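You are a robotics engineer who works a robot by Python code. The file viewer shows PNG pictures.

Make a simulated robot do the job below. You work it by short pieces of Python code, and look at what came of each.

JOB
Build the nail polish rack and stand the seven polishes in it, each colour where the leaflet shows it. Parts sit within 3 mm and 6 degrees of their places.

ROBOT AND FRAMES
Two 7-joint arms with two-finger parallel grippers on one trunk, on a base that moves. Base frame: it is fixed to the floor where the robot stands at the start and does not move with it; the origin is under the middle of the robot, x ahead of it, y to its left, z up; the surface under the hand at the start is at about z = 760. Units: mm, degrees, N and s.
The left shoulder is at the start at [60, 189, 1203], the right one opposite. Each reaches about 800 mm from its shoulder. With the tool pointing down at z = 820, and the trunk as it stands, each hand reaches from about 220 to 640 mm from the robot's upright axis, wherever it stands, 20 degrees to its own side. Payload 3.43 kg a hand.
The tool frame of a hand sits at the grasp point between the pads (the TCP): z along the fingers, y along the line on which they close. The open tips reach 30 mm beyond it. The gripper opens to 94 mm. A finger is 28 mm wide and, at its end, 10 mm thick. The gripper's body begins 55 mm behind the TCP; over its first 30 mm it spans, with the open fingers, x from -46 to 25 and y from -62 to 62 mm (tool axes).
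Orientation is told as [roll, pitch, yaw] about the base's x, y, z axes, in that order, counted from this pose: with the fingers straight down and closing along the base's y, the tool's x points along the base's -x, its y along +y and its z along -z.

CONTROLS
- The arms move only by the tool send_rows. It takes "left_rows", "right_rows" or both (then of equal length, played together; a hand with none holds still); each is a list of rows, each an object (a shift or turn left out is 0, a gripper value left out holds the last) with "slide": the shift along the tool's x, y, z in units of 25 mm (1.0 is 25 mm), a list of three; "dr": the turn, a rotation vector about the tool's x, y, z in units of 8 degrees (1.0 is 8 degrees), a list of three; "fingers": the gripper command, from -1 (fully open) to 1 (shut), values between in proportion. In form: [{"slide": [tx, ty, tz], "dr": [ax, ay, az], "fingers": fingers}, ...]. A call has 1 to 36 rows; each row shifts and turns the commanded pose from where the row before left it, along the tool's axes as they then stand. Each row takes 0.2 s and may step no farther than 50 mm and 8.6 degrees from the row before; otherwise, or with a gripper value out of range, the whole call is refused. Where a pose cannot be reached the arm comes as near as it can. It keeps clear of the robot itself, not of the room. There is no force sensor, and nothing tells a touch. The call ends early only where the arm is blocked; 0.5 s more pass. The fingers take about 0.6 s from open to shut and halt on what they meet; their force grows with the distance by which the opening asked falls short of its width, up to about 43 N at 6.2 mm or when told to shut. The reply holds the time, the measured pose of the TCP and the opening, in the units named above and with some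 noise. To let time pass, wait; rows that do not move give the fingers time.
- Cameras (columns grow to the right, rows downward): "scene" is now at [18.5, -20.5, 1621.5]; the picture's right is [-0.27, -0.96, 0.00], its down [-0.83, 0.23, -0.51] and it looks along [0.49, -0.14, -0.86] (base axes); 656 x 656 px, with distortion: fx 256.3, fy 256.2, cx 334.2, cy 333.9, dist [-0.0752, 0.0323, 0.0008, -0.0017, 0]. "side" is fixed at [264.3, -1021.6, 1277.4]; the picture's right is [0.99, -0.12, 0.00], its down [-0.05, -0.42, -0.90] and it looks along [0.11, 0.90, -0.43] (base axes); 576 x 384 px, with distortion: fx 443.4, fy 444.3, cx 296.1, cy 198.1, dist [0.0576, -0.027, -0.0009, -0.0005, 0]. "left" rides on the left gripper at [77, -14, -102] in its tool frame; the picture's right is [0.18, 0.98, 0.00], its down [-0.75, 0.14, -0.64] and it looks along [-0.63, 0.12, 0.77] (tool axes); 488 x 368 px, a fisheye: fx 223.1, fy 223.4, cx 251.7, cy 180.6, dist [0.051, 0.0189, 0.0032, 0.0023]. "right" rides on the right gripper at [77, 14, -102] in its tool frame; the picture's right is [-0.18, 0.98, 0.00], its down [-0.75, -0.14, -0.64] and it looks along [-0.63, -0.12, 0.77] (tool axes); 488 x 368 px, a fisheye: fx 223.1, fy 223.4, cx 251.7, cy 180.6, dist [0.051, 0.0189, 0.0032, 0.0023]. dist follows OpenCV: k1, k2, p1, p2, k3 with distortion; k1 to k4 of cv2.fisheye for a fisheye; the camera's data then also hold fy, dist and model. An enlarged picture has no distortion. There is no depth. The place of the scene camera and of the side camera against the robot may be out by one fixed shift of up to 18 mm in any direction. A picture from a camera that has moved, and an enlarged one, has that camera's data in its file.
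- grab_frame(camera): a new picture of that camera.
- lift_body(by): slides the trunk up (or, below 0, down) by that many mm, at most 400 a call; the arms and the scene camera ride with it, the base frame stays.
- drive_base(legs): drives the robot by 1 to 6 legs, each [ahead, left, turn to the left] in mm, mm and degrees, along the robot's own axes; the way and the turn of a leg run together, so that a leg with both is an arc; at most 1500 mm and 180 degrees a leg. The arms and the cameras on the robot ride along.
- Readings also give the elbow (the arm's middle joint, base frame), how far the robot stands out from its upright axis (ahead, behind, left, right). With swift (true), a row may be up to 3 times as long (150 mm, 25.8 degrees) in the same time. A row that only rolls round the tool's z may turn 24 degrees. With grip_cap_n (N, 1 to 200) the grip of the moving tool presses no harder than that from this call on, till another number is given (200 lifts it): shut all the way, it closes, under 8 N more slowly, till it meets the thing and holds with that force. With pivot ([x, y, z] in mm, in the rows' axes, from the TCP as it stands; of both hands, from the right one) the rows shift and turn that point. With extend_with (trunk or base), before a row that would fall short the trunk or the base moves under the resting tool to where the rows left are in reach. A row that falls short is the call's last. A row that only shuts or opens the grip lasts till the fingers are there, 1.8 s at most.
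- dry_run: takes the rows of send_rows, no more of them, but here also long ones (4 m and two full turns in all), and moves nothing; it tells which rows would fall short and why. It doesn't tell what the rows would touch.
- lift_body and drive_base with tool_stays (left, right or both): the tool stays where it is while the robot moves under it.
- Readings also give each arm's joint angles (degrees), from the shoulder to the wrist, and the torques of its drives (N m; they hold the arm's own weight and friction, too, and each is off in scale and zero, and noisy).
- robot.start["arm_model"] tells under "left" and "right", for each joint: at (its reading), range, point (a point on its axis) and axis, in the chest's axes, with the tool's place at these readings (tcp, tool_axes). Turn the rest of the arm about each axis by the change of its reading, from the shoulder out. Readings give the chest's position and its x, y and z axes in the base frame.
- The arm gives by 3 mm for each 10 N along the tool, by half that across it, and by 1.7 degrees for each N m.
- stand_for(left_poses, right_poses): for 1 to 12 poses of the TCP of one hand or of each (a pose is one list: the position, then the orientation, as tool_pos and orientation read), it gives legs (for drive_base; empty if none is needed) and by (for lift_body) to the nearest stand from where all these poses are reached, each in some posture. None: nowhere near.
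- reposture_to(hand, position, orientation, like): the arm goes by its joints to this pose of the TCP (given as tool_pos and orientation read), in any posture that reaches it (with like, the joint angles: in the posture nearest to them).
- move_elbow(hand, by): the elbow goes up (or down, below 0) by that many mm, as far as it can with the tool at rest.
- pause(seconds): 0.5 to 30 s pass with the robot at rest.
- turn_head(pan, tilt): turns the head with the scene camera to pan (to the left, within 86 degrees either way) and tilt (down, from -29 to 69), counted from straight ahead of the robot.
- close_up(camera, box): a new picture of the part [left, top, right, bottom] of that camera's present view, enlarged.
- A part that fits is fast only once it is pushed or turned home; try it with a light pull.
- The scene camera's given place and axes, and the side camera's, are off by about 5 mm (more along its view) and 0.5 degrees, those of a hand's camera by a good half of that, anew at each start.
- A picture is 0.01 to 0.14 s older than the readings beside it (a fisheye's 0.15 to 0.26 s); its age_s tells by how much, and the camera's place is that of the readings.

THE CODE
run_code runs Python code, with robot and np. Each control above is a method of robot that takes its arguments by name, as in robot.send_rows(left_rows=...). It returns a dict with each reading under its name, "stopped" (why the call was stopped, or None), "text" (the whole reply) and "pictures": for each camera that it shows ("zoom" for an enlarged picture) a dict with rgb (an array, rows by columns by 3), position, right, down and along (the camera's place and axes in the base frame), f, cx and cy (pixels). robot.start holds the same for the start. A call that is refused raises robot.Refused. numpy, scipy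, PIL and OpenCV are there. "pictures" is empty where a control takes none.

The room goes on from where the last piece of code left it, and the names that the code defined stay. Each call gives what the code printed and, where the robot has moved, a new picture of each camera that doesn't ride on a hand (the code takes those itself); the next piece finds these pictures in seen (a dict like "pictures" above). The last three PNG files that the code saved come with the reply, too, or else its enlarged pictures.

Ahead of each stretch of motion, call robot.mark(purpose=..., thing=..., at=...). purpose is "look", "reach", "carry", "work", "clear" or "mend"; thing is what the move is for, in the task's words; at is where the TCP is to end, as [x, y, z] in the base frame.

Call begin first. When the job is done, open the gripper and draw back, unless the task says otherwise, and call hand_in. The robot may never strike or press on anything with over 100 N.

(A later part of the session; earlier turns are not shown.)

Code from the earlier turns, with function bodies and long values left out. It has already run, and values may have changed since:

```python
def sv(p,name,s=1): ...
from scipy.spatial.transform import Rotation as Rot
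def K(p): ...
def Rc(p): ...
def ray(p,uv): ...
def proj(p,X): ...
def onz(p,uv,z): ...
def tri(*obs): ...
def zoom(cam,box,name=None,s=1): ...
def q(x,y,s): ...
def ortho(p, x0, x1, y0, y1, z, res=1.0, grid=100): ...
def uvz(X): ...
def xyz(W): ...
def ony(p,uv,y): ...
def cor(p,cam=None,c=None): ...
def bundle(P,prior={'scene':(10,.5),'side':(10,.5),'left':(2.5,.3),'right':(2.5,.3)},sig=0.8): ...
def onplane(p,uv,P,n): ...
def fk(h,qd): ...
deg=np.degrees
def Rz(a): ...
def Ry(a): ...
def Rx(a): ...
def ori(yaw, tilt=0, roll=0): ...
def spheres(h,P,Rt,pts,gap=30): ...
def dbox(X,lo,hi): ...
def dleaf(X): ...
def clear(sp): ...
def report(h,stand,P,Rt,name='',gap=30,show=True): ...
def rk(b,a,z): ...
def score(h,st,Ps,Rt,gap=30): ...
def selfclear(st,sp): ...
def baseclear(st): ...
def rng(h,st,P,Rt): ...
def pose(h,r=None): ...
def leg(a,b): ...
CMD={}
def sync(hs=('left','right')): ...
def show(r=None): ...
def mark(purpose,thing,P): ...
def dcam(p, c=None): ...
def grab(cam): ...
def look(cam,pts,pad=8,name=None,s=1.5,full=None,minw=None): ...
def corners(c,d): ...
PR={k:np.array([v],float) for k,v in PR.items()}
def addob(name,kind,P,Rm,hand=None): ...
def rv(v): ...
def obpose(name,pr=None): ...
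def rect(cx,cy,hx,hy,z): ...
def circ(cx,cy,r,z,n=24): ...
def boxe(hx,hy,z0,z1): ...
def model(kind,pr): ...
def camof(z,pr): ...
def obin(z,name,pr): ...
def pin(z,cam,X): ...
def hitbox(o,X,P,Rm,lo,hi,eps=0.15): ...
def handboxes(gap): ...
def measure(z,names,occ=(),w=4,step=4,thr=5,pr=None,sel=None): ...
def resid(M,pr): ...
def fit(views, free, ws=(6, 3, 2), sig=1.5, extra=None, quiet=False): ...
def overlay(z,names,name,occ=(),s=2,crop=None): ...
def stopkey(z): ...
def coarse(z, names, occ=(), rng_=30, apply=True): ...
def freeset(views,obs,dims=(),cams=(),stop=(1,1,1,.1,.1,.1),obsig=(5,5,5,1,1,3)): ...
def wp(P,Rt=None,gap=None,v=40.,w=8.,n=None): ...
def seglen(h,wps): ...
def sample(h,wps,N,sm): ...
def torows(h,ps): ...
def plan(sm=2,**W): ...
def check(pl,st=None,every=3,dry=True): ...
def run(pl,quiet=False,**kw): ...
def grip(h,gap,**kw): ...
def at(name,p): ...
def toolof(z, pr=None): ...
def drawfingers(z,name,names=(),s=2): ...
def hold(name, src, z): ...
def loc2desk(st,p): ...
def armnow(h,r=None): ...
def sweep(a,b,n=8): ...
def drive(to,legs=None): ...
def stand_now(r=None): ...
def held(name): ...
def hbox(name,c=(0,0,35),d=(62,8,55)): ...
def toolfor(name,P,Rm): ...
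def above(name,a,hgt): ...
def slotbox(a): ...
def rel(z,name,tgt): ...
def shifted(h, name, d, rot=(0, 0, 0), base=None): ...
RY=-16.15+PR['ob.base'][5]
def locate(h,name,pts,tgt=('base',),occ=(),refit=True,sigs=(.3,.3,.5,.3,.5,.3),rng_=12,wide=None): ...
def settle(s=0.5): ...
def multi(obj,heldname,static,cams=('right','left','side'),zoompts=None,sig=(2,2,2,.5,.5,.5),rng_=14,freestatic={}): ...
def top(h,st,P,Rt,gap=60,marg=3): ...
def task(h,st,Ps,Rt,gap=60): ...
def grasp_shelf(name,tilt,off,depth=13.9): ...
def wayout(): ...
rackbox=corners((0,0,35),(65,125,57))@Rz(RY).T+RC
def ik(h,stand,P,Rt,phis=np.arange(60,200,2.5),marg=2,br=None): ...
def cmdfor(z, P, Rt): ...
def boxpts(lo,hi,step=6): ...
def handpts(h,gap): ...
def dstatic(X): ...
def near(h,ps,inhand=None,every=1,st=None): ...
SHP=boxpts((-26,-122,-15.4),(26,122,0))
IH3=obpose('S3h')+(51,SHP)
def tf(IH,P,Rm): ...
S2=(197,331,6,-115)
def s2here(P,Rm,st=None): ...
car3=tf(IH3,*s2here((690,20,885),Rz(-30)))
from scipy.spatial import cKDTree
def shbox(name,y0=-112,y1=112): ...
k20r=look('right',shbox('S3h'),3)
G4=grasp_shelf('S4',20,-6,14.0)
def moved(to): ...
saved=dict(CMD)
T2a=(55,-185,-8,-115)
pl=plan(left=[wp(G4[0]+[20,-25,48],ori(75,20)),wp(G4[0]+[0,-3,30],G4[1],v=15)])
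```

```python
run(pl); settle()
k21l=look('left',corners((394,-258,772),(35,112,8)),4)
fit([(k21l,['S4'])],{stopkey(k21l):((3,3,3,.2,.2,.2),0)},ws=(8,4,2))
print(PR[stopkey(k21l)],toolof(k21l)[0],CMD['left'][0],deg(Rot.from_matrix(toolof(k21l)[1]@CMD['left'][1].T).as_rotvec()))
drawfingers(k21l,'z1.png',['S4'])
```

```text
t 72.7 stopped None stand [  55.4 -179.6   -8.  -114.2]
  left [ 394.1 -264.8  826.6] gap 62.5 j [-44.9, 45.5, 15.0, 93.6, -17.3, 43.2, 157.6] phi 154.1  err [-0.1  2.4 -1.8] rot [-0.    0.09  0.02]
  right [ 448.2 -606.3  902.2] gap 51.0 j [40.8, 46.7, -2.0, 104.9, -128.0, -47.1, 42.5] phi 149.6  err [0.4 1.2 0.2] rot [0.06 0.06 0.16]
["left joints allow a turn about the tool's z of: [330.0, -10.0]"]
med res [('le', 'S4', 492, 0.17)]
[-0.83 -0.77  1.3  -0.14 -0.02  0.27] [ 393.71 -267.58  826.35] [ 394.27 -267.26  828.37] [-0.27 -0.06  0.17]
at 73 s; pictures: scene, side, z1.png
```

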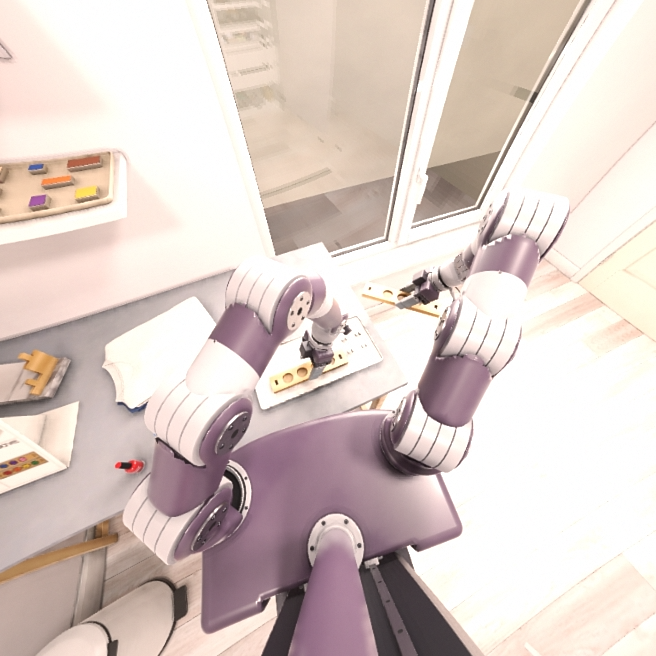

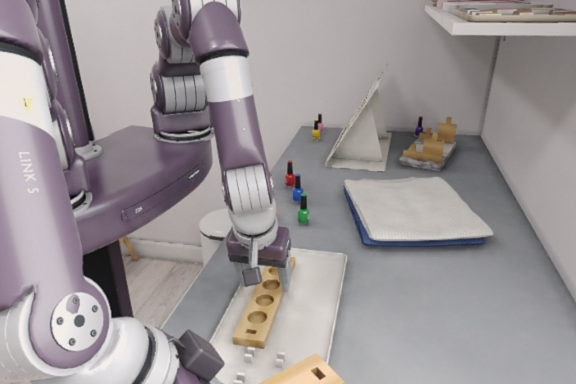

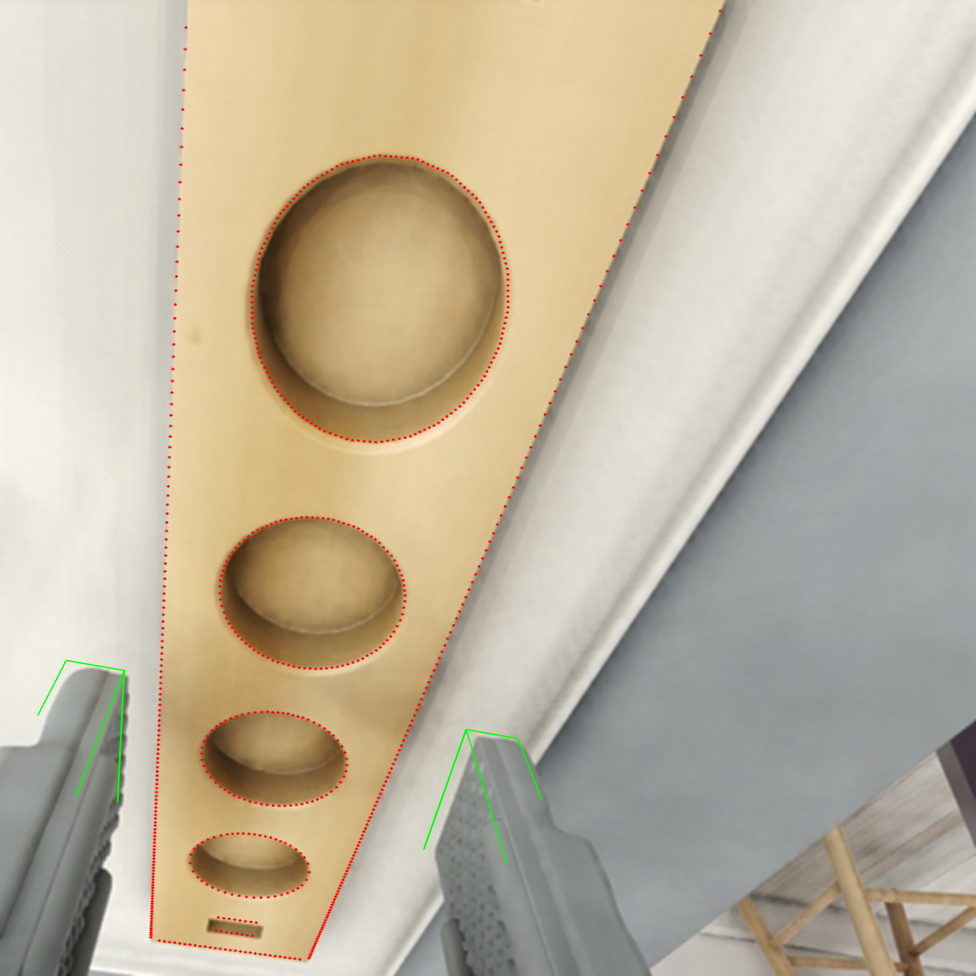

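```python
G4=grasp_shelf('S4',20,-6,14.2); Pg,Rg=cmdfor(k21l,*G4); print(Pg)
mark('reach','four-hole shelf',Pg)
pl=plan(sm=1,left=[wp(Pg+[0,0,16],Rg,v=10),wp(Pg,v=8)]); pl['left'].append(pl['left'][-1][:2]+(0.,))
run(pl); settle()
k22l=look('left',corners((394,-258,772),(35,112,8)),4)
fit([(k22l,['S4'])],{stopkey(k22l):((3,3,3,.5,.5,.5),0)},ws=(8,4,2)); hold('S4h','S4',k22l)
drawfingers(k22l,'z1.png',['S4h'])
IH4=obpose('S4h')+(51,SHP)
car4=tf(IH4,*s2here((690,270,882),Rz(-45))); print(car4[0])
P,Rt=CMD['left']
pl=plan(left=[wp(P+[0,0,24],v=10),wp(P+[35,-25,50],Rz(-25)@Rt,v=25),wp(*car4,v=25)])
XR=np.r_[handpts('right',51),SHP@IH3[1].T+IH3[0]]@CMD['right'][1].T+CMD['right'][0]; tr=cKDTree(XR)
print([int(tr.query(np.r_[handpts('left',51),SHP@IH4[1].T+IH4[0]]@r_.T+p_)[0].min()) for p_,r_,_ in pl['left']])
check(pl,every=2)
```

```text
[ 396.38 -263.93  800.19]
t 75.4 stopped None stand [  55.4 -179.6   -8.  -114.2]
  left [ 397.9 -260.9  798.9] gap 51.7 j [-44.3, 49.2, 16.3, 91.5, -18.4, 40.6, 158.5] phi 157.0  err [ 1.5  3.  -1.3] rot [-0.27  0.03  0.09]
  right [ 448.2 -606.3  902.2] gap 51.0 j [40.8, 46.7, -2.0, 104.9, -128.0, -47.1, 42.5] phi 149.6  err [0.4 1.2 0.2] rot [0.06 0.06 0.16]
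["left joints allow a turn about the tool's z of: [330.0, -10.0]"]
med res [('le', 'S4', 403, 0.28)]
S4h in hand [ 1.14  1.65 19.65] [-16.09  15.6  -89.16]
[ 514.93 -362.78  900.83]
[130, 130, 131, 132, 133, 135, 134, 128, 112, 98, 88, 84, 82]
rows 13
0  | l [ 396 -264  803] phi 145-157 j1,5,7 [-45 -17 157] sh [368, 363, 360] lf 507 wl 459 dk 10 self 129 | arms 146
2  | l [ 397 -264  819] phi 145-155 j1,5,7 [-45 -17 155] sh [368, 364, 362] lf 507 wl 458 dk 26 self 129 | arms 148
4  | l [ 412 -275  836] phi 142-152 j1,5,7 [-45 -20 148] sh [370, 367, 364] lf 507 wl 443 dk 43 self 142 | arms 146
6  | l [ 435 -293  852] phi 140-147 j1,5,7 [-46 -25 136] sh [370, 368, 366] lf 507 wl 422 dk 59 self 158 | arms 144
8  | l [ 466 -320  871] phi 135-140 j1,5,7 [-45 -26 122] sh [367, 366, 365] lf 507 wl 396 dk 78 self 163 | arms 129
10  | l [ 499 -348  891] phi 130-135 j1,5,7 [-44 -26 108] sh [362, 361, 360] lf 507 wl 370 dk 98 self 169 | arms 115
12  | l [ 515 -363  901] phi 127-130 j1,5,7 [-44 -26 100] sh [358, 357, 357] lf 507 wl 358 dk 108 self 173 | arms 112
every row is in reach
at 76 s; pictures: scene, side, z1.png
```

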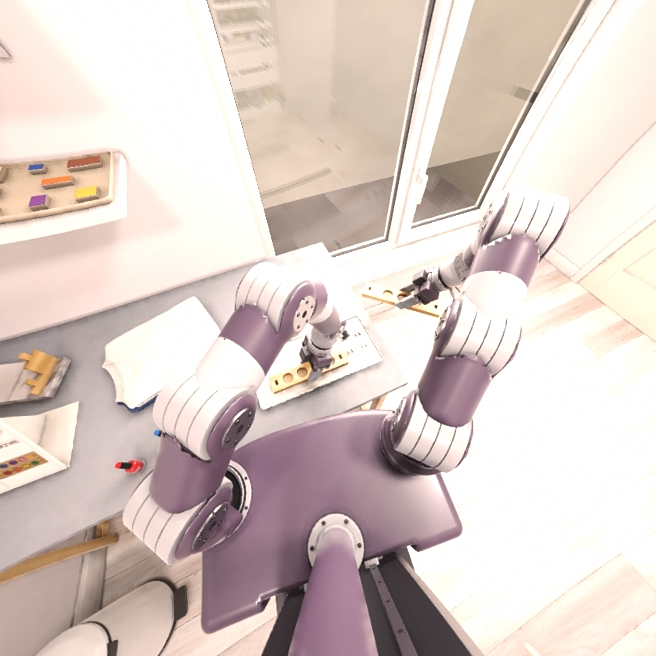

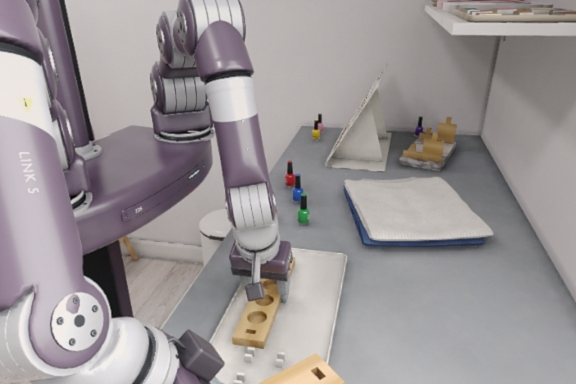

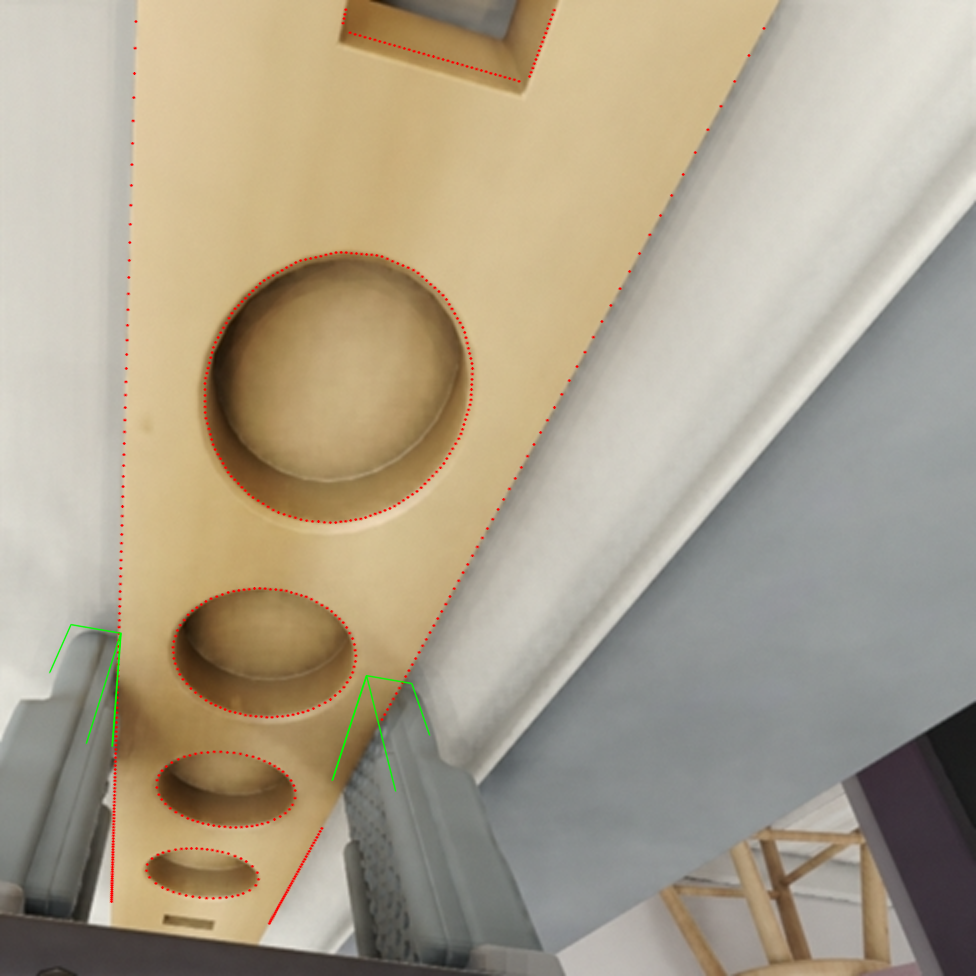

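```python
car4=tf(IH4,*s2here((682,272,880),Rz(-50)))
pl=plan(left=[wp(P+[0,0,24],v=10),wp(P+[35,-25,50],Rz(-28)@Rt,v=25),wp(*car4,v=25)])
print(robot.dry_run(left_rows=torows('left',pl['left']))['text'])
mark('carry','four-hole shelf',car4[0])
run(pl)
k23l=look('left',shbox('S4h'),3)
print(PR['ob.S4h']); fit([(k23l,['S4h'])],{'ob.S4h':((1,1,1,1,2,1),None)},ws=(5,3,2))
overlay(k23l,['S4h'],'z1.png')
sweep(stand_now(),S2,6)
```

```text
every row is in reach
t 79.0 stopped None stand [  55.6 -179.7   -8.  -114.2]
  left [ 506.4 -357.3  897.1] gap 51.7 j [-44.2, 49.6, 5.9, 78.5, -28.5, 45.6, 98.7] phi 134.0  err [-0.9  1.2 -1.7] rot [0.09 0.03 0.23]
  right [ 448.1 -606.3  902.2] gap 51.0 j [40.9, 46.6, -2.0, 105.0, -127.9, -47.1, 42.4] phi 149.6  err [0.3 1.2 0.2] rot [0.06 0.06 0.16]
["left joints allow a turn about the tool's z of: [270.0, -70.0]"]
[ 1.14  1.65 19.65  0.    0.    0.  ]
ob.S4h [ 0.56  1.54 20.34 -1.05 -0.06  0.51] +- [0.06 0.07 0.13 0.33 0.11 0.14]
med res [('le', 'S4h', 420, 0.45)]
[  56 -180   -8]  l [ 506 -357  897] {'shelf': 360, 'leaf': 507, 'wall': 370, 'desk': 104} r [ 448 -606  902] {'shelf': 625, 'leaf': 843, 'wall': 425, 'desk': 110} 45
[ 88 -97  -6]  l [ 545 -256  897] {'shelf': 290, 'leaf': 431, 'wall': 329, 'desk': 104} r [ 497 -507  902] {'shelf': 532, 'leaf': 752, 'wall': 375, 'desk': 110} 133
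[117 -14  -3]  l [ 580 -154  897] {'shelf': 207, 'leaf': 360, 'wall': 293, 'desk': 104} r [ 543 -407  902] {'shelf': 438, 'leaf': 662, 'wall': 330, 'desk': 110} 204
[142  71  -1]  l [611 -50 897] {'shelf': 136, 'leaf': 301, 'wall': 261, 'desk': 104} r [ 584 -304  902] {'shelf': 341, 'leaf': 573, 'wall': 288, 'desk': 110} 184
[164 157   1]  l [637  55 897] {'shelf': 95, 'leaf': 258, 'wall': 233, 'desk': 104} r [ 621 -200  902] {'shelf': 251, 'leaf': 484, 'wall': 251, 'desk': 110} 161
[182 244   4]  l [660 161 897] {'shelf': 80, 'leaf': 217, 'wall': 209, 'desk': 104} r [653 -94 902] {'shelf': 165, 'leaf': 398, 'wall': 217, 'desk': 110} 114
[197 331   6]  l [677 268 897] {'shelf': 68, 'leaf': 141, 'wall': 190, 'desk': 104} r [681  12 902] {'shelf': 77, 'leaf': 317, 'wall': 188, 'desk': 110} 36
at 79 s; pictures: scene, side, z1.png
```

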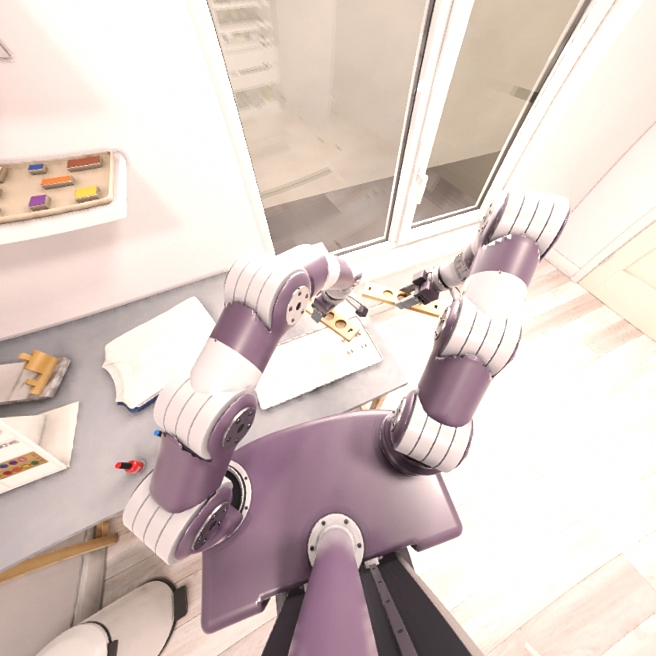

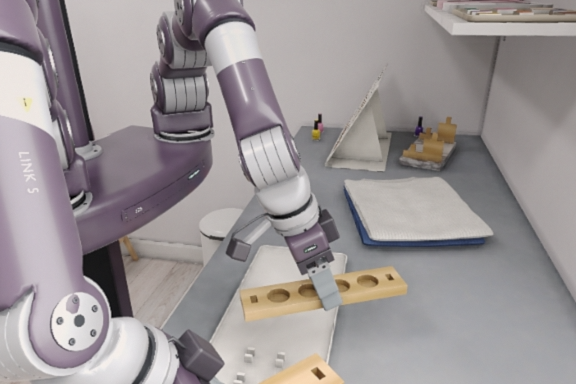

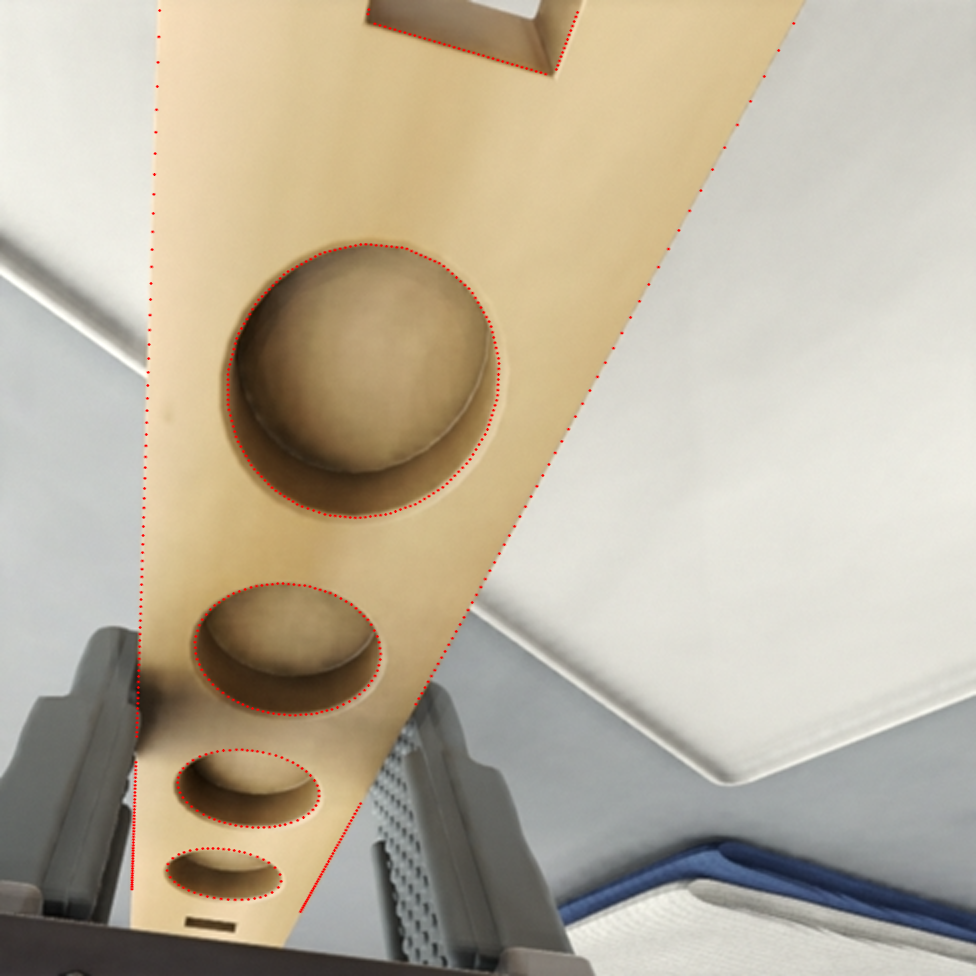

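```python
S2=(197,334,6.5,-115)
mark('carry','both shelves',(677,270,897))
drive(S2); sync(); print(baseclear(stand_now()))
k24l=look('left',shbox('S4h'),3); k24r=look('right',shbox('S3h'),3); k24d=look('side',np.r_[shbox('S4h',-122,122),shbox('S3h',-122,122)],3)
k24w=look('left',rackbox,2); k24s=look('scene',np.r_[shbox('S4h',-122,122)],3)
overlay(k24d,['S4h','S3h'],'z1.png'); overlay(k24w,['base','SL','SR','S4h'],'z2.png'); overlay(k24s,['S4h'],'z3.png',s=1.5)
```

```text
t 82.5 stopped None stand [ 196.7  335.7    6.5 -114.4]
  left [678.3 278.4 897.4] gap 51.7 j [-44.0, 49.4, 6.0, 78.8, -28.2, 45.0, 98.0] phi 134.2  err [-0.4  2.5 -1.4] rot [-0.2  -0.05 -0.09]
  right [683.4  22.  901.5] gap 51.0 j [40.9, 46.7, -2.0, 104.9, -128.0, -47.1, 42.4] phi 149.6  err [-0.1  2.  -0.5] rot [ 0.09 -0.05  0.09]
{'legR': 586, 'pedal': 32, 'bin': 78, 'legL': 258, 'col': 118}
at 82 s; pictures: scene, side, z1.png, z2.png, z3.png
```

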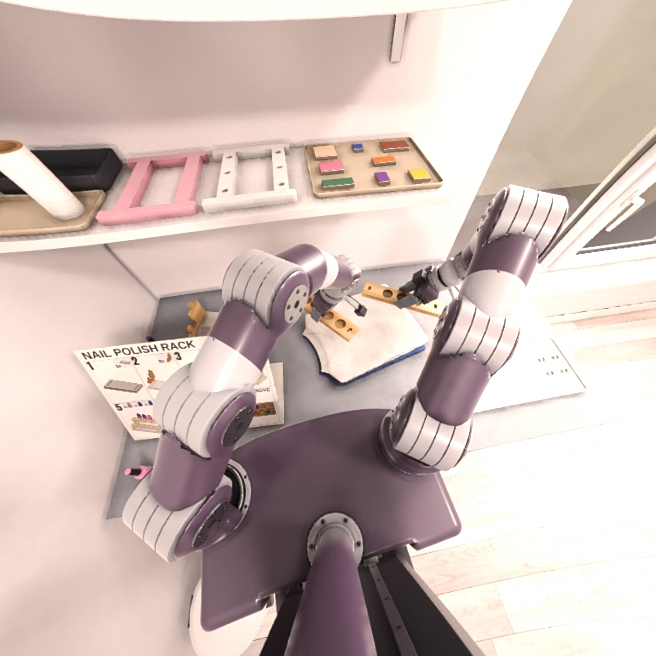

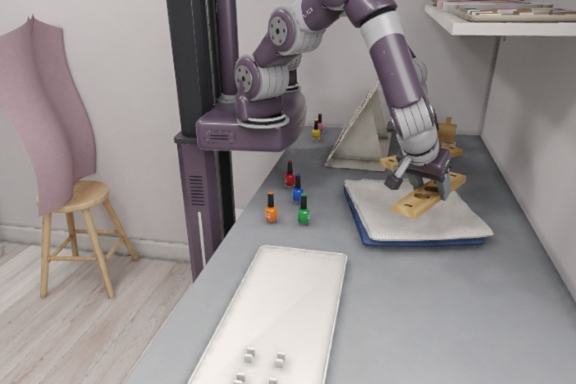

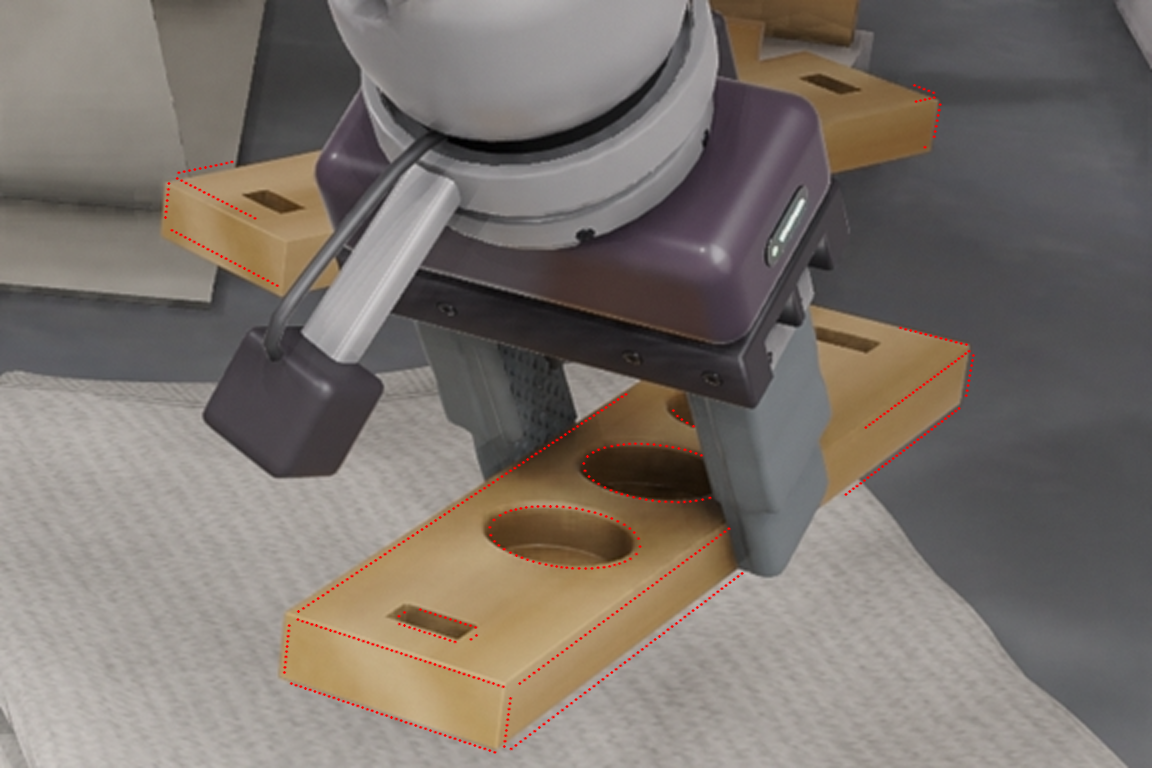

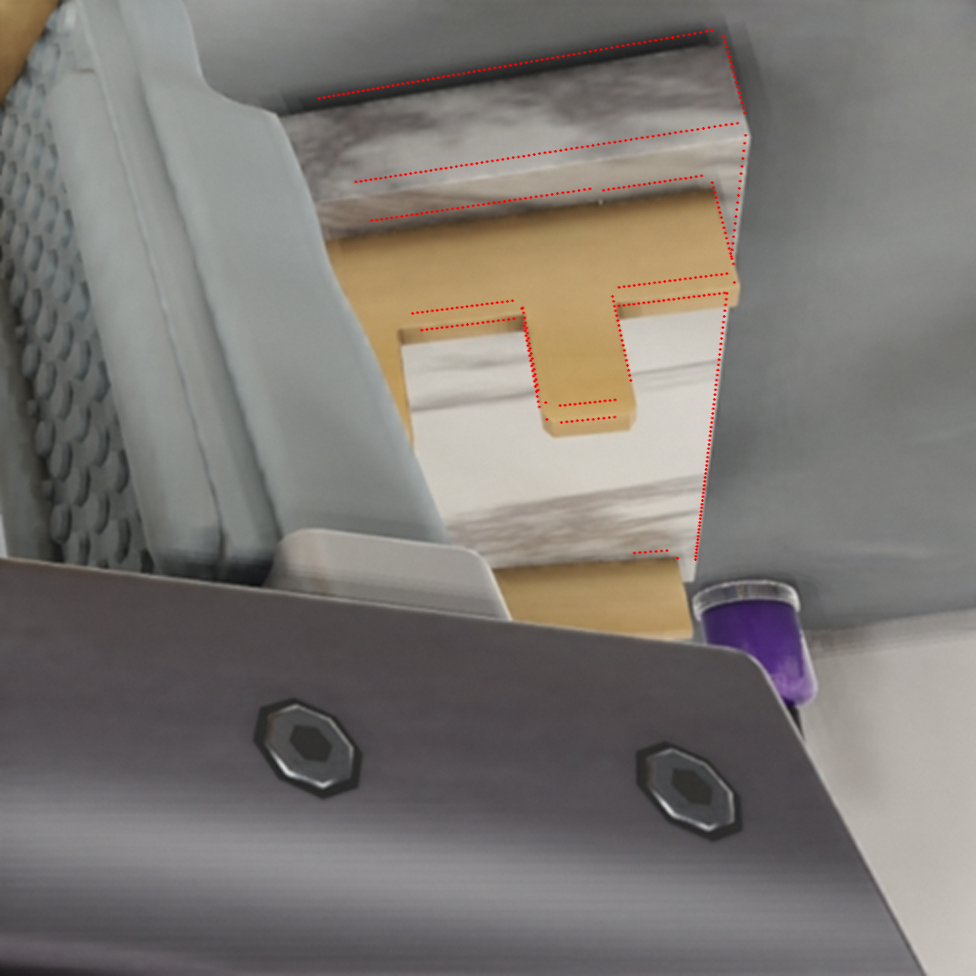

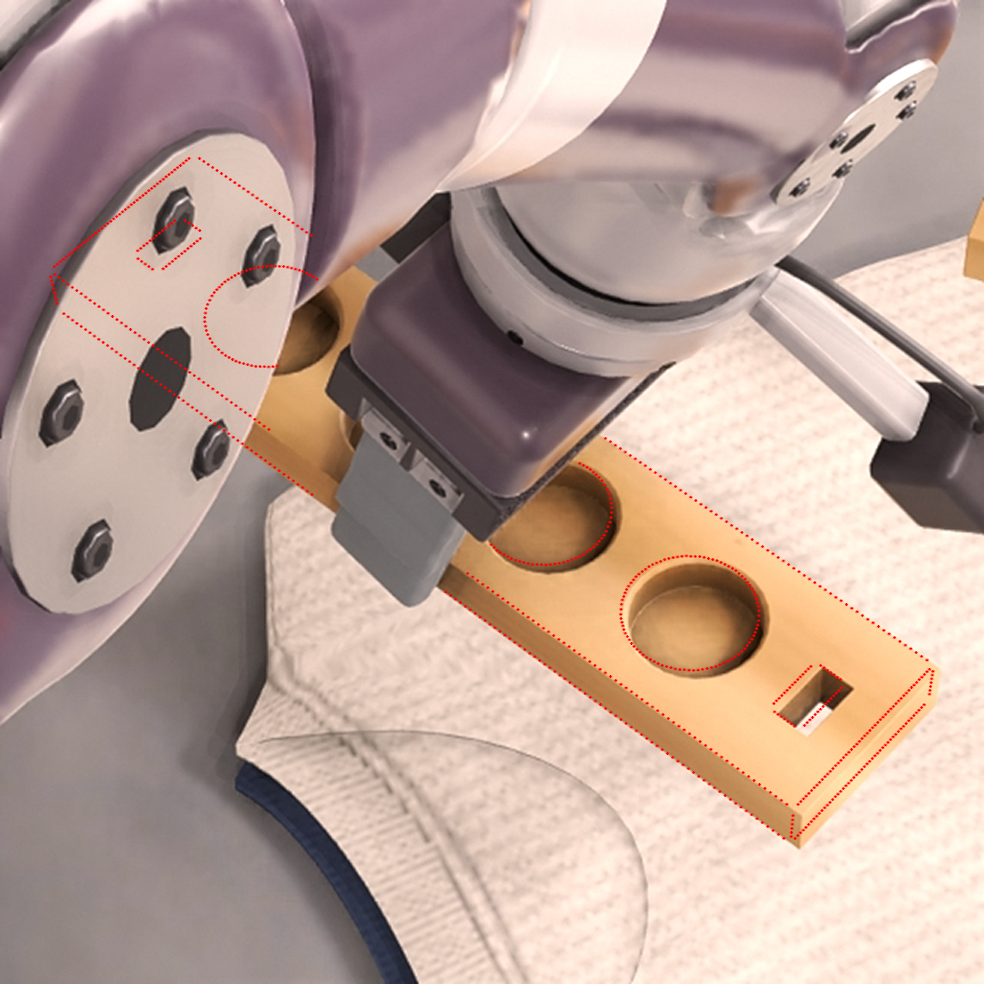

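```python
print(coarse(k24w,['base','SL','SR'],['S4h'],rng_=12))
fit([(k24w,['base','SL','SR'],['S4h'])],{stopkey(k24w):((3,3,3,.15,.15,.15),0)},ws=(5,3,2))
print(PR[stopkey(k24w)],toolof(k24w)[0]-CMD['left'][0])
fit([(k24l,['S4h']),(k24r,['S3h'])],{'ob.S4h':((.5,.5,.5,.5,1,.5),None),'ob.S3h':((.5,.5,.5,.5,1,.5),None)},ws=(4,3,2))
IH4=obpose('S4h')+(51,SHP); IH3=obpose('S3h')+(51,SHP)
print(deg(Rot.from_matrix(Rz(50)@held('S4h')[1]).as_rotvec()))
OFF=CMD['left'][0]-toolof(k24w)[0]
def offs(ps,o): return [(p+o,r_,g_) for p,r_,g_ in ps]
saved=dict(CMD); CMD['left']=(CMD['left'][0]-OFF,CMD['left'][1])
pl=plan(left=[wp(*tf(IH4,np.array([682,345,898.]),Rz(-42)),v=30),wp(*tf(IH4,np.array([682,430,899.]),Rz(-30)),v=30),wp(*tf(IH4,rk(-28,-95,114),Rz(RY-4)),v=30),wp(*tf(IH4,rk(-38,-22,86),Rz(RY)),v=25),wp(*tf(IH4,rk(-31.5,0,66),Rz(RY)),v=13)])
CMD.update(saved)
near('left',pl['left'],IH4,1)
pl={'left':offs(pl['left'],OFF)}; check(pl,every=20)
```

```text
((np.float64(108.0387394087512), 1, 6), array([0.45, 1.61, 2.6 ]))
med res [('le', 'base', 164, 0.23), ('le', 'SL', 17, 0.45), ('le', 'SR', 113, 0.41)]
[-0.07 -1.89 -3.34  0.18 -0.04  0.05] [-0.58 -2.18 -3.12]
ob.S4h [ 0.46  1.61 20.42 -1.23 -0.19  0.54] +- [0.05 0.06 0.12 0.28 0.1  0.12]
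ob.S3h [ 1.85 -1.3  20.02  0.18  0.01 -0.18] +- [0.07 0.07 0.09 0.19 0.07 0.15]
med res [('le', 'S4h', 461, 0.35), ('ri', 'S3h', 461, 0.27)]
[0.09 1.16 0.3 ]
0 [678 284 897] hand SR 177 lf 127 wl 539 | part SR 97.0 lf 149 zmin 861 | phi 125-135 j [-43 -29  45  99] sh [71, 67] lf [129, 129] wl 189 self 180
1 [678 304 904] hand SR 159 lf 113 wl 521 | part SR 75.9 lf 136 zmin 869 | phi 125-135 j [-42 -29  44 100] sh [64, 62] lf [114, 114] wl 188 self 189
2 [678 331 913] hand SR 135 lf 94 wl 495 | part SR 48.4 lf 118 zmin 878 | phi 125-137 j [-39 -30  42 102] sh [55, 54] lf [95, 95] wl 186 self 194
3 [679 360 917] hand SR 112 lf 77 wl 469 | part SR 17.9 lf 102 zmin 882 | phi 125-137 j [-36 -30  42 103] sh [50, 49] lf [79, 79] wl 184 self 188
4 [679 389 918] hand SR 91 lf 63 wl 444 | part SR 11.2 lf 87 zmin 883 | phi 125-140 j [-33 -31  40 106] sh [47, 44] lf [64, 64] wl 182 self 193
5 [679 418 918] hand SR 71 lf 51 wl 416 | part SR 11.3 lf 74 zmin 883 | phi 125-140 j [-29 -31  40 106] sh [46, 41] lf [54, 54] wl 181 self 188
6 [679 448 918] hand SR 46 lf 44 wl 388 | part SR 10.8 lf 63 zmin 882 | phi 125-140 j [-26 -31  40 106] sh [45, 40] lf [52, 52] wl 180 self 182
7 [677 477 917] hand SR 25 lf 44 wl 360 | part SR 11.9 lf 54 zmin 881 | phi 125-142 j [-22 -33  38 108] sh [46, 37] lf [51, 51] wl 181 self 188
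8 [676 505 915] hand SR 16 lf 44 wl 333 | part SR 21.8 lf 47 zmin 879 | phi 125-142 j [-19 -33  38 107] sh [47, 37] lf [50, 50] wl 181 self 185
9 [678 531 909] hand SR 18 lf 47 wl 308 | part SR 25.2 lf 48 zmin 874 | phi 125-145 j [-15 -35  35 109] sh [51, 34] lf [52, 52] wl 180 self 193
10 [681 554 901] hand SR 32 lf 51 wl 286 | part SR 18.6 lf 51 zmin 866 | phi 125-145 j [-12 -35  35 107] sh [57, 35] lf [56, 56] wl 176 self 190
11 [685 575 892] hand SR 50 lf 54 wl 265 | part SR 13.4 lf 54 zmin 857 | phi 122-145 j [ -9 -36  34 106] sh [64, 35] lf [59, 59] wl 172 self 189
12 [689 591 884] hand SR 63 lf 57 wl 249 | part SL 10.3 lf 57 zmin 849 | phi 122-145 j [ -7 -36  34 105] sh [68, 36] lf [61, 61] wl 168 self 189
13 [694 601 876] hand base 60 lf 60 wl 240 | part SR 8.4 lf 61 zmin 840 | phi 122-145 j [ -6 -36  33 104] sh [72, 36] lf [62, 64] wl 163 self 190
14 [698 607 869] hand base 53 lf 62 wl 234 | part SR 6.4 lf 63 zmin 834 | phi 122-147 j [ -5 -38  31 106] sh [75, 31] lf [58, 67] wl 159 self 201
15 [699 609 867] hand base 51 lf 63 wl 231 | part SR 5.6 lf 64 zmin 832 | phi 122-147 j [ -5 -38  31 106] sh [76, 31] lf [57, 67] wl 158 self 202
rows 16
0  | l [678 286 900] phi 125-135 j1,5,7 [-43 -27  96] sh [68, 68, 65] lf 128 wl 189 dk 107 self 173 | arms 130
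15  | l [700 611 870] phi 122-145 j1,5,7 [ -5 -29  94] sh [73, 53, 34] lf 60 wl 157 dk 77 self 152 | arms 253
every row is in reach
at 82 s; pictures: scene, side
```

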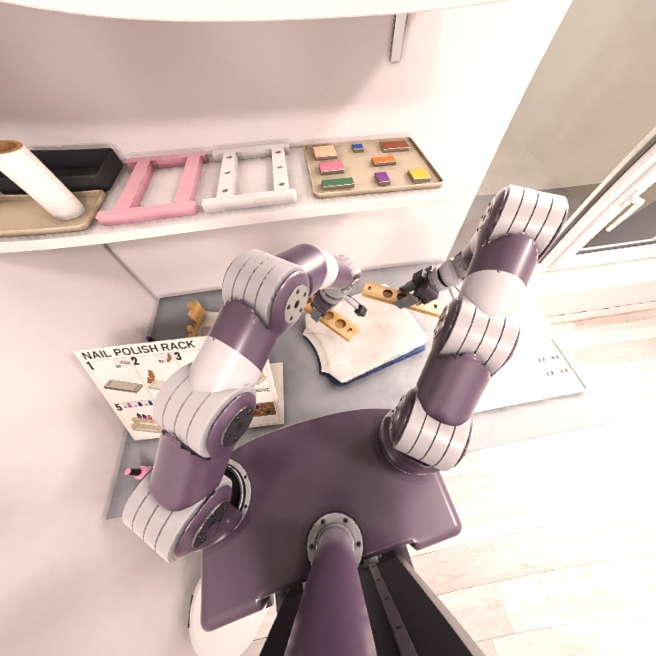

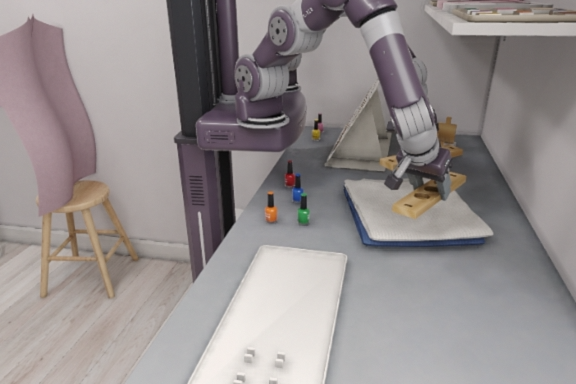

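```python
PR['ob.S4h'][3:]=0
fit([(k24l,['S4h'])],{'ob.S4h':((.5,.5,.5,.08,1,.08),None)},ws=(4,3,2))
IH4=obpose('S4h')+(51,SHP); print(deg(Rot.from_matrix(Rz(49.5)@held('S4h')[1]).as_rotvec()))
saved=dict(CMD); CMD['left']=(CMD['left'][0]-OFF,CMD['left'][1])
pl=plan(left=[wp(*tf(IH4,np.array([682,345,898.]),Rz(-42)),v=30),wp(*tf(IH4,np.array([682,430,899.]),Rz(-30)),v=30),wp(*tf(IH4,rk(-28,-95,114),Rz(RY-4)),v=30),wp(*tf(IH4,rk(-38,-22,86),Rz(RY)),v=25),wp(*tf(IH4,rk(-31.5,0,66),Rz(RY)),v=13)])
CMD.update(saved); pl={'left':offs(pl['left'],OFF)}
print(robot.dry_run(left_rows=torows('left',pl['left']))['text'])
mark('carry','four-hole shelf',pl['left'][-1][0])
run(pl); settle()
k25w=look('left',np.r_[rackbox,shbox('S4h')],2); k25s=look('scene',rackbox,2)
f_=grab('left'); k25t=zoom('left',[60,0,420,60]); k25t.update({k:k25w[k] for k in('cam','t','tools','tool','gap')})
overlay(k25w,['base','SL','SR','S4h'],'z1.png'); overlay(k25t,['base','SL','SR','S4h'],'z2.png'); overlay(k25s,['base','SL','SR','S4h'],'z3.png',s=1.5)
```

```text
ob.S4h [ 0.49  1.72 20.18 -0.02 -0.07  0.04] +- [0.05 0.05 0.12 0.07 0.1  0.05]
med res [('le', 'S4h', 463, 0.45)]
[-0.02 -0.15 -0.14]
every row is in reach
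t 85.9 stopped None stand [ 196.6  335.6    6.5 -115. ]
  left [699.6 610.  868.7] gap 51.7 j [-4.9, 42.8, 14.2, 87.7, -35.6, 34.2, 101.7] phi 144.7  err [-0.5 -1.  -1.4] rot [-0.01  0.04 -0.12]
  right [683.3  21.5 901.4] gap 51.0 j [41.0, 46.8, -2.0, 104.8, -128.0, -47.2, 42.4] phi 149.6  err [-0.2 -0.5 -0.1] rot [-0.04 -0.07 -0.16]
["left joints allow a turn about the tool's z of: [270.0, -70.0]"]
at 86 s; pictures: scene, side, z1.png, z2.png, z3.png
```

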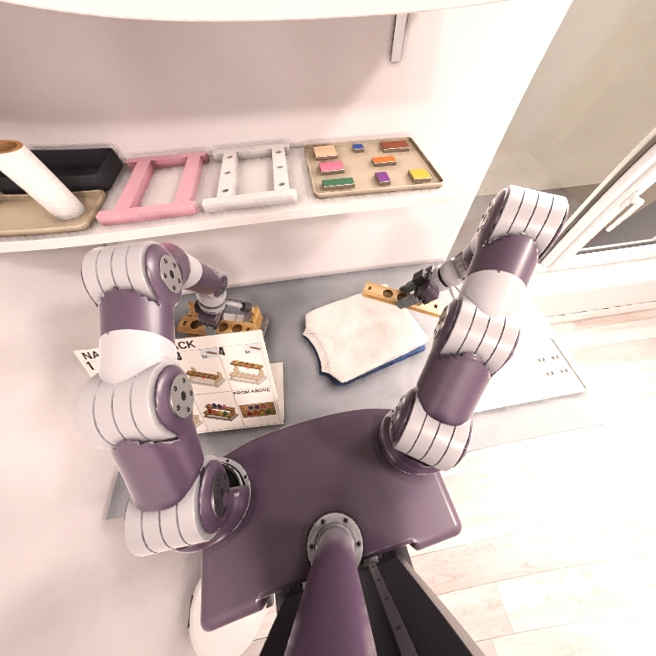

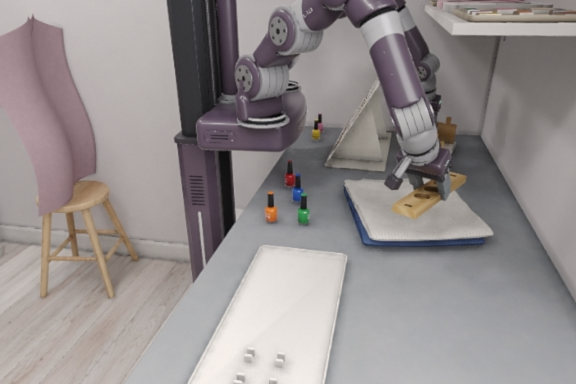

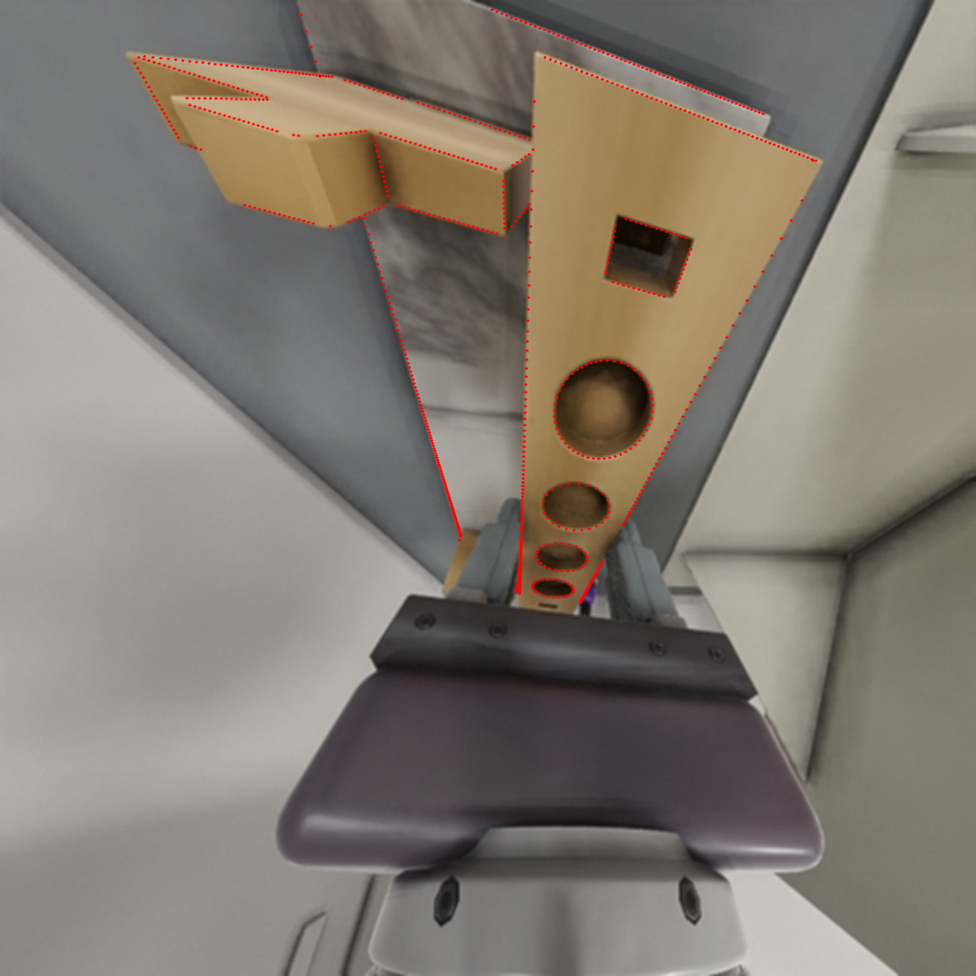

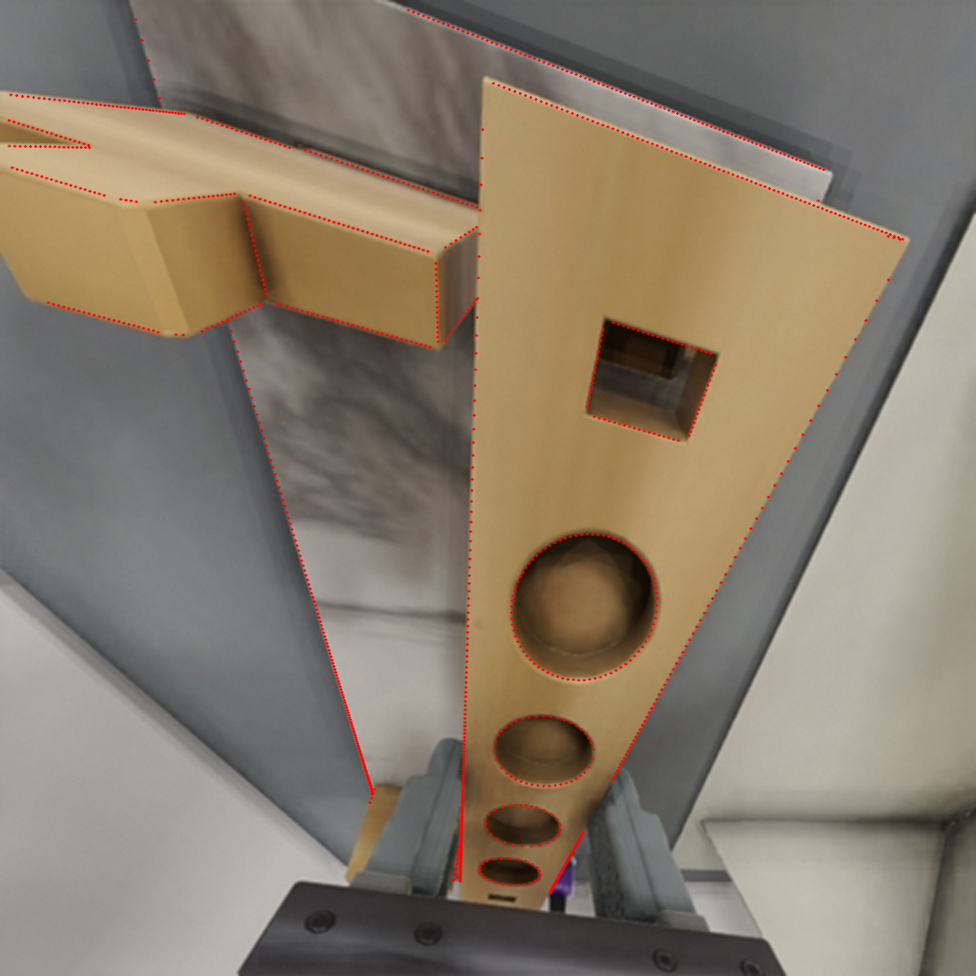

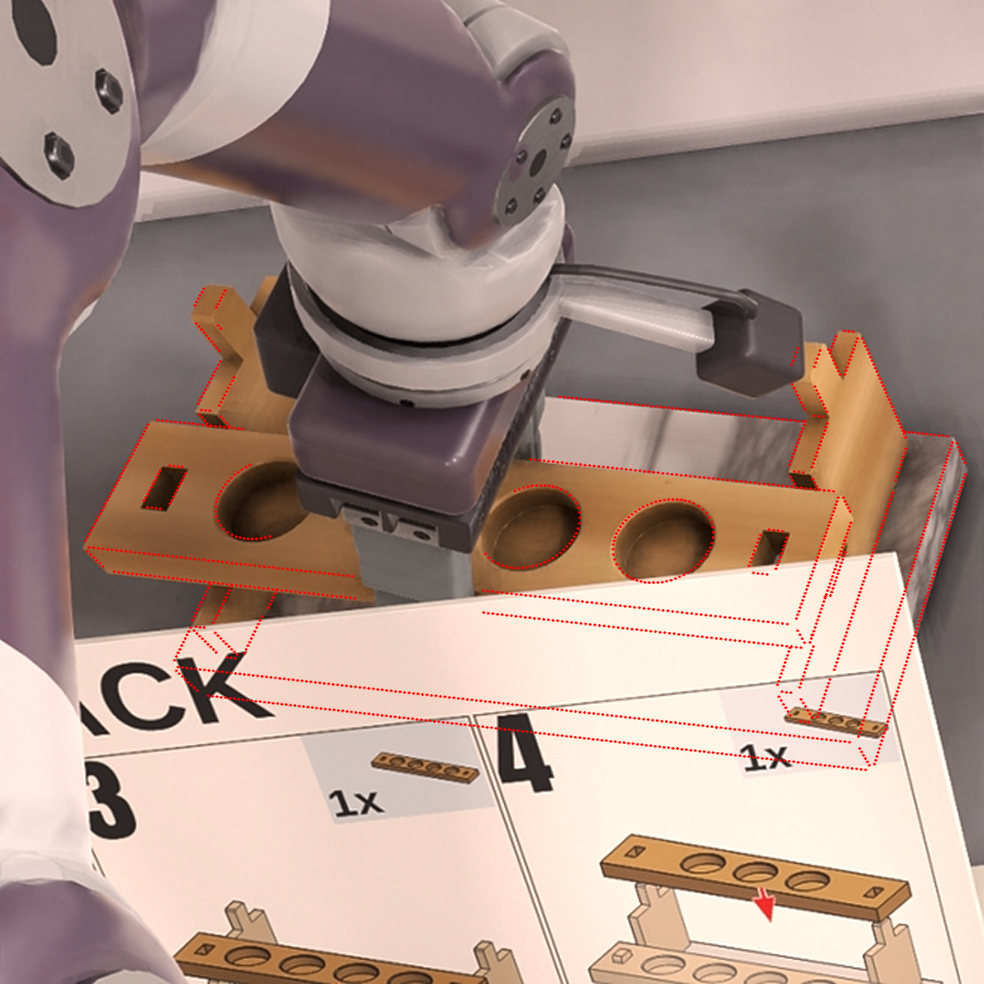

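```python
k25s['mask']=[[(-5,-5),(385,-5),(385,170),(540,190),(540,268),(470,268),(375,240),(360,330),(320,400),(597,365),(660,560),(660,660),(-5,660)]]
k25s['mask']=[[(-5,425),(597,364),(660,570),(660,660),(-5,660)],[(165,-5),(385,-5),(385,170),(540,190),(540,268),(465,268),(370,230),(362,310),(320,400),(235,400),(190,300),(165,250)]]
RK=['base','SL','SR']
fit([(k25w,RK,['S4h']),(k25t,RK,['S4h'])],{stopkey(k25w):((3,3,3,.2,.2,.2),0)},ws=(5,3,2))
addob('S4s','s4',*obin(k25w,'S4h',PR)); print('hand only',rel(k25w,'S4s','base'))
vs=[(k25w,RK+['S4s']),(k25t,RK+['S4s']),(k25s,RK+['S4s'])]
fr={stopkey(k25w):((3,3,3,.2,.2,.2),0),stopkey(k25s):((10,10,10,.3,.3,.3),0),'ob.S4s':((1,1,1,.5,.15,.5),None)}
fit(vs,fr,ws=(4,3,2)); print(rel(k25w,'S4s','base'),PR[stopkey(k25w)])
def pegs(z,name,b0,hh):
    # mortise mouths (underside) against the peg tops, in rack axes
    Ps,Rs=obin(z,name,PR); Pb,Rb=obpose('base')
    for sd,a in (('SL',105),('SR',-105)):
        m=Ps+Rs@np.array([0,a,-15.4]); pk=at(sd,(b0,0,hh+22.9)); print(sd,'mortise - peg',Rb.T@(m-pk))
pegs(k25w,'S4s',-30.95,21.5); pegs(k25w,'S4h',-30.95,21.5)
overlay(k25t,RK+['S4s'],'z1.png'); overlay(k25s,RK+['S4s'],'z2.png',s=1.5)
```

```text
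med res [('le', 'base', 121, 0.13), ('le', 'SL', 10, 0.18), ('le', 'SR', 148, 0.23), ('le', 'base', 182, 0.08), ('le', 'SL', 14, 0.58), ('le', 'SR', 144, 0.19)]
hand only (array([-30.52,   1.89,  65.77]), array([-0.05, -0.02, -0.14]))
ob.S4s [700.88 616.79 848.18   0.1   -0.02   0.01] +- [0.15 0.04 0.26 0.1  0.14 0.05]
med res [('le', 'base', 121, 0.14), ('le', 'SL', 9, 0.26), ('le', 'SR', 143, 0.28), ('le', 'S4s', 258, 0.24), ('le', 'base', 181, 0.1), ('le', 'SL', 14, 0.47), ('le', 'SR', 163, 0.35), ('le', 'S4s', 374, 0.22), ('sc', 'base', 111, 0.18), ('sc', 'SL', 44, 1.0), ('sc', 'SR', 73, 0.24), ('sc', 'S4s', 246, 0.28)]
(array([-30.58,   1.61,  66.34]), array([ 0.04, -0.01, -0.13])) [ 0.16 -0.16 -1.04  0.08 -0.04  0.1 ]
SL mortise - peg [0.32 1.31 6.07]
SR mortise - peg [-0.02  1.67  5.83]
SL mortise - peg [0.18 1.51 5.79]
SR mortise - peg [-0.15  1.88  5.67]
at 86 s; pictures: z1.png, z2.png
```

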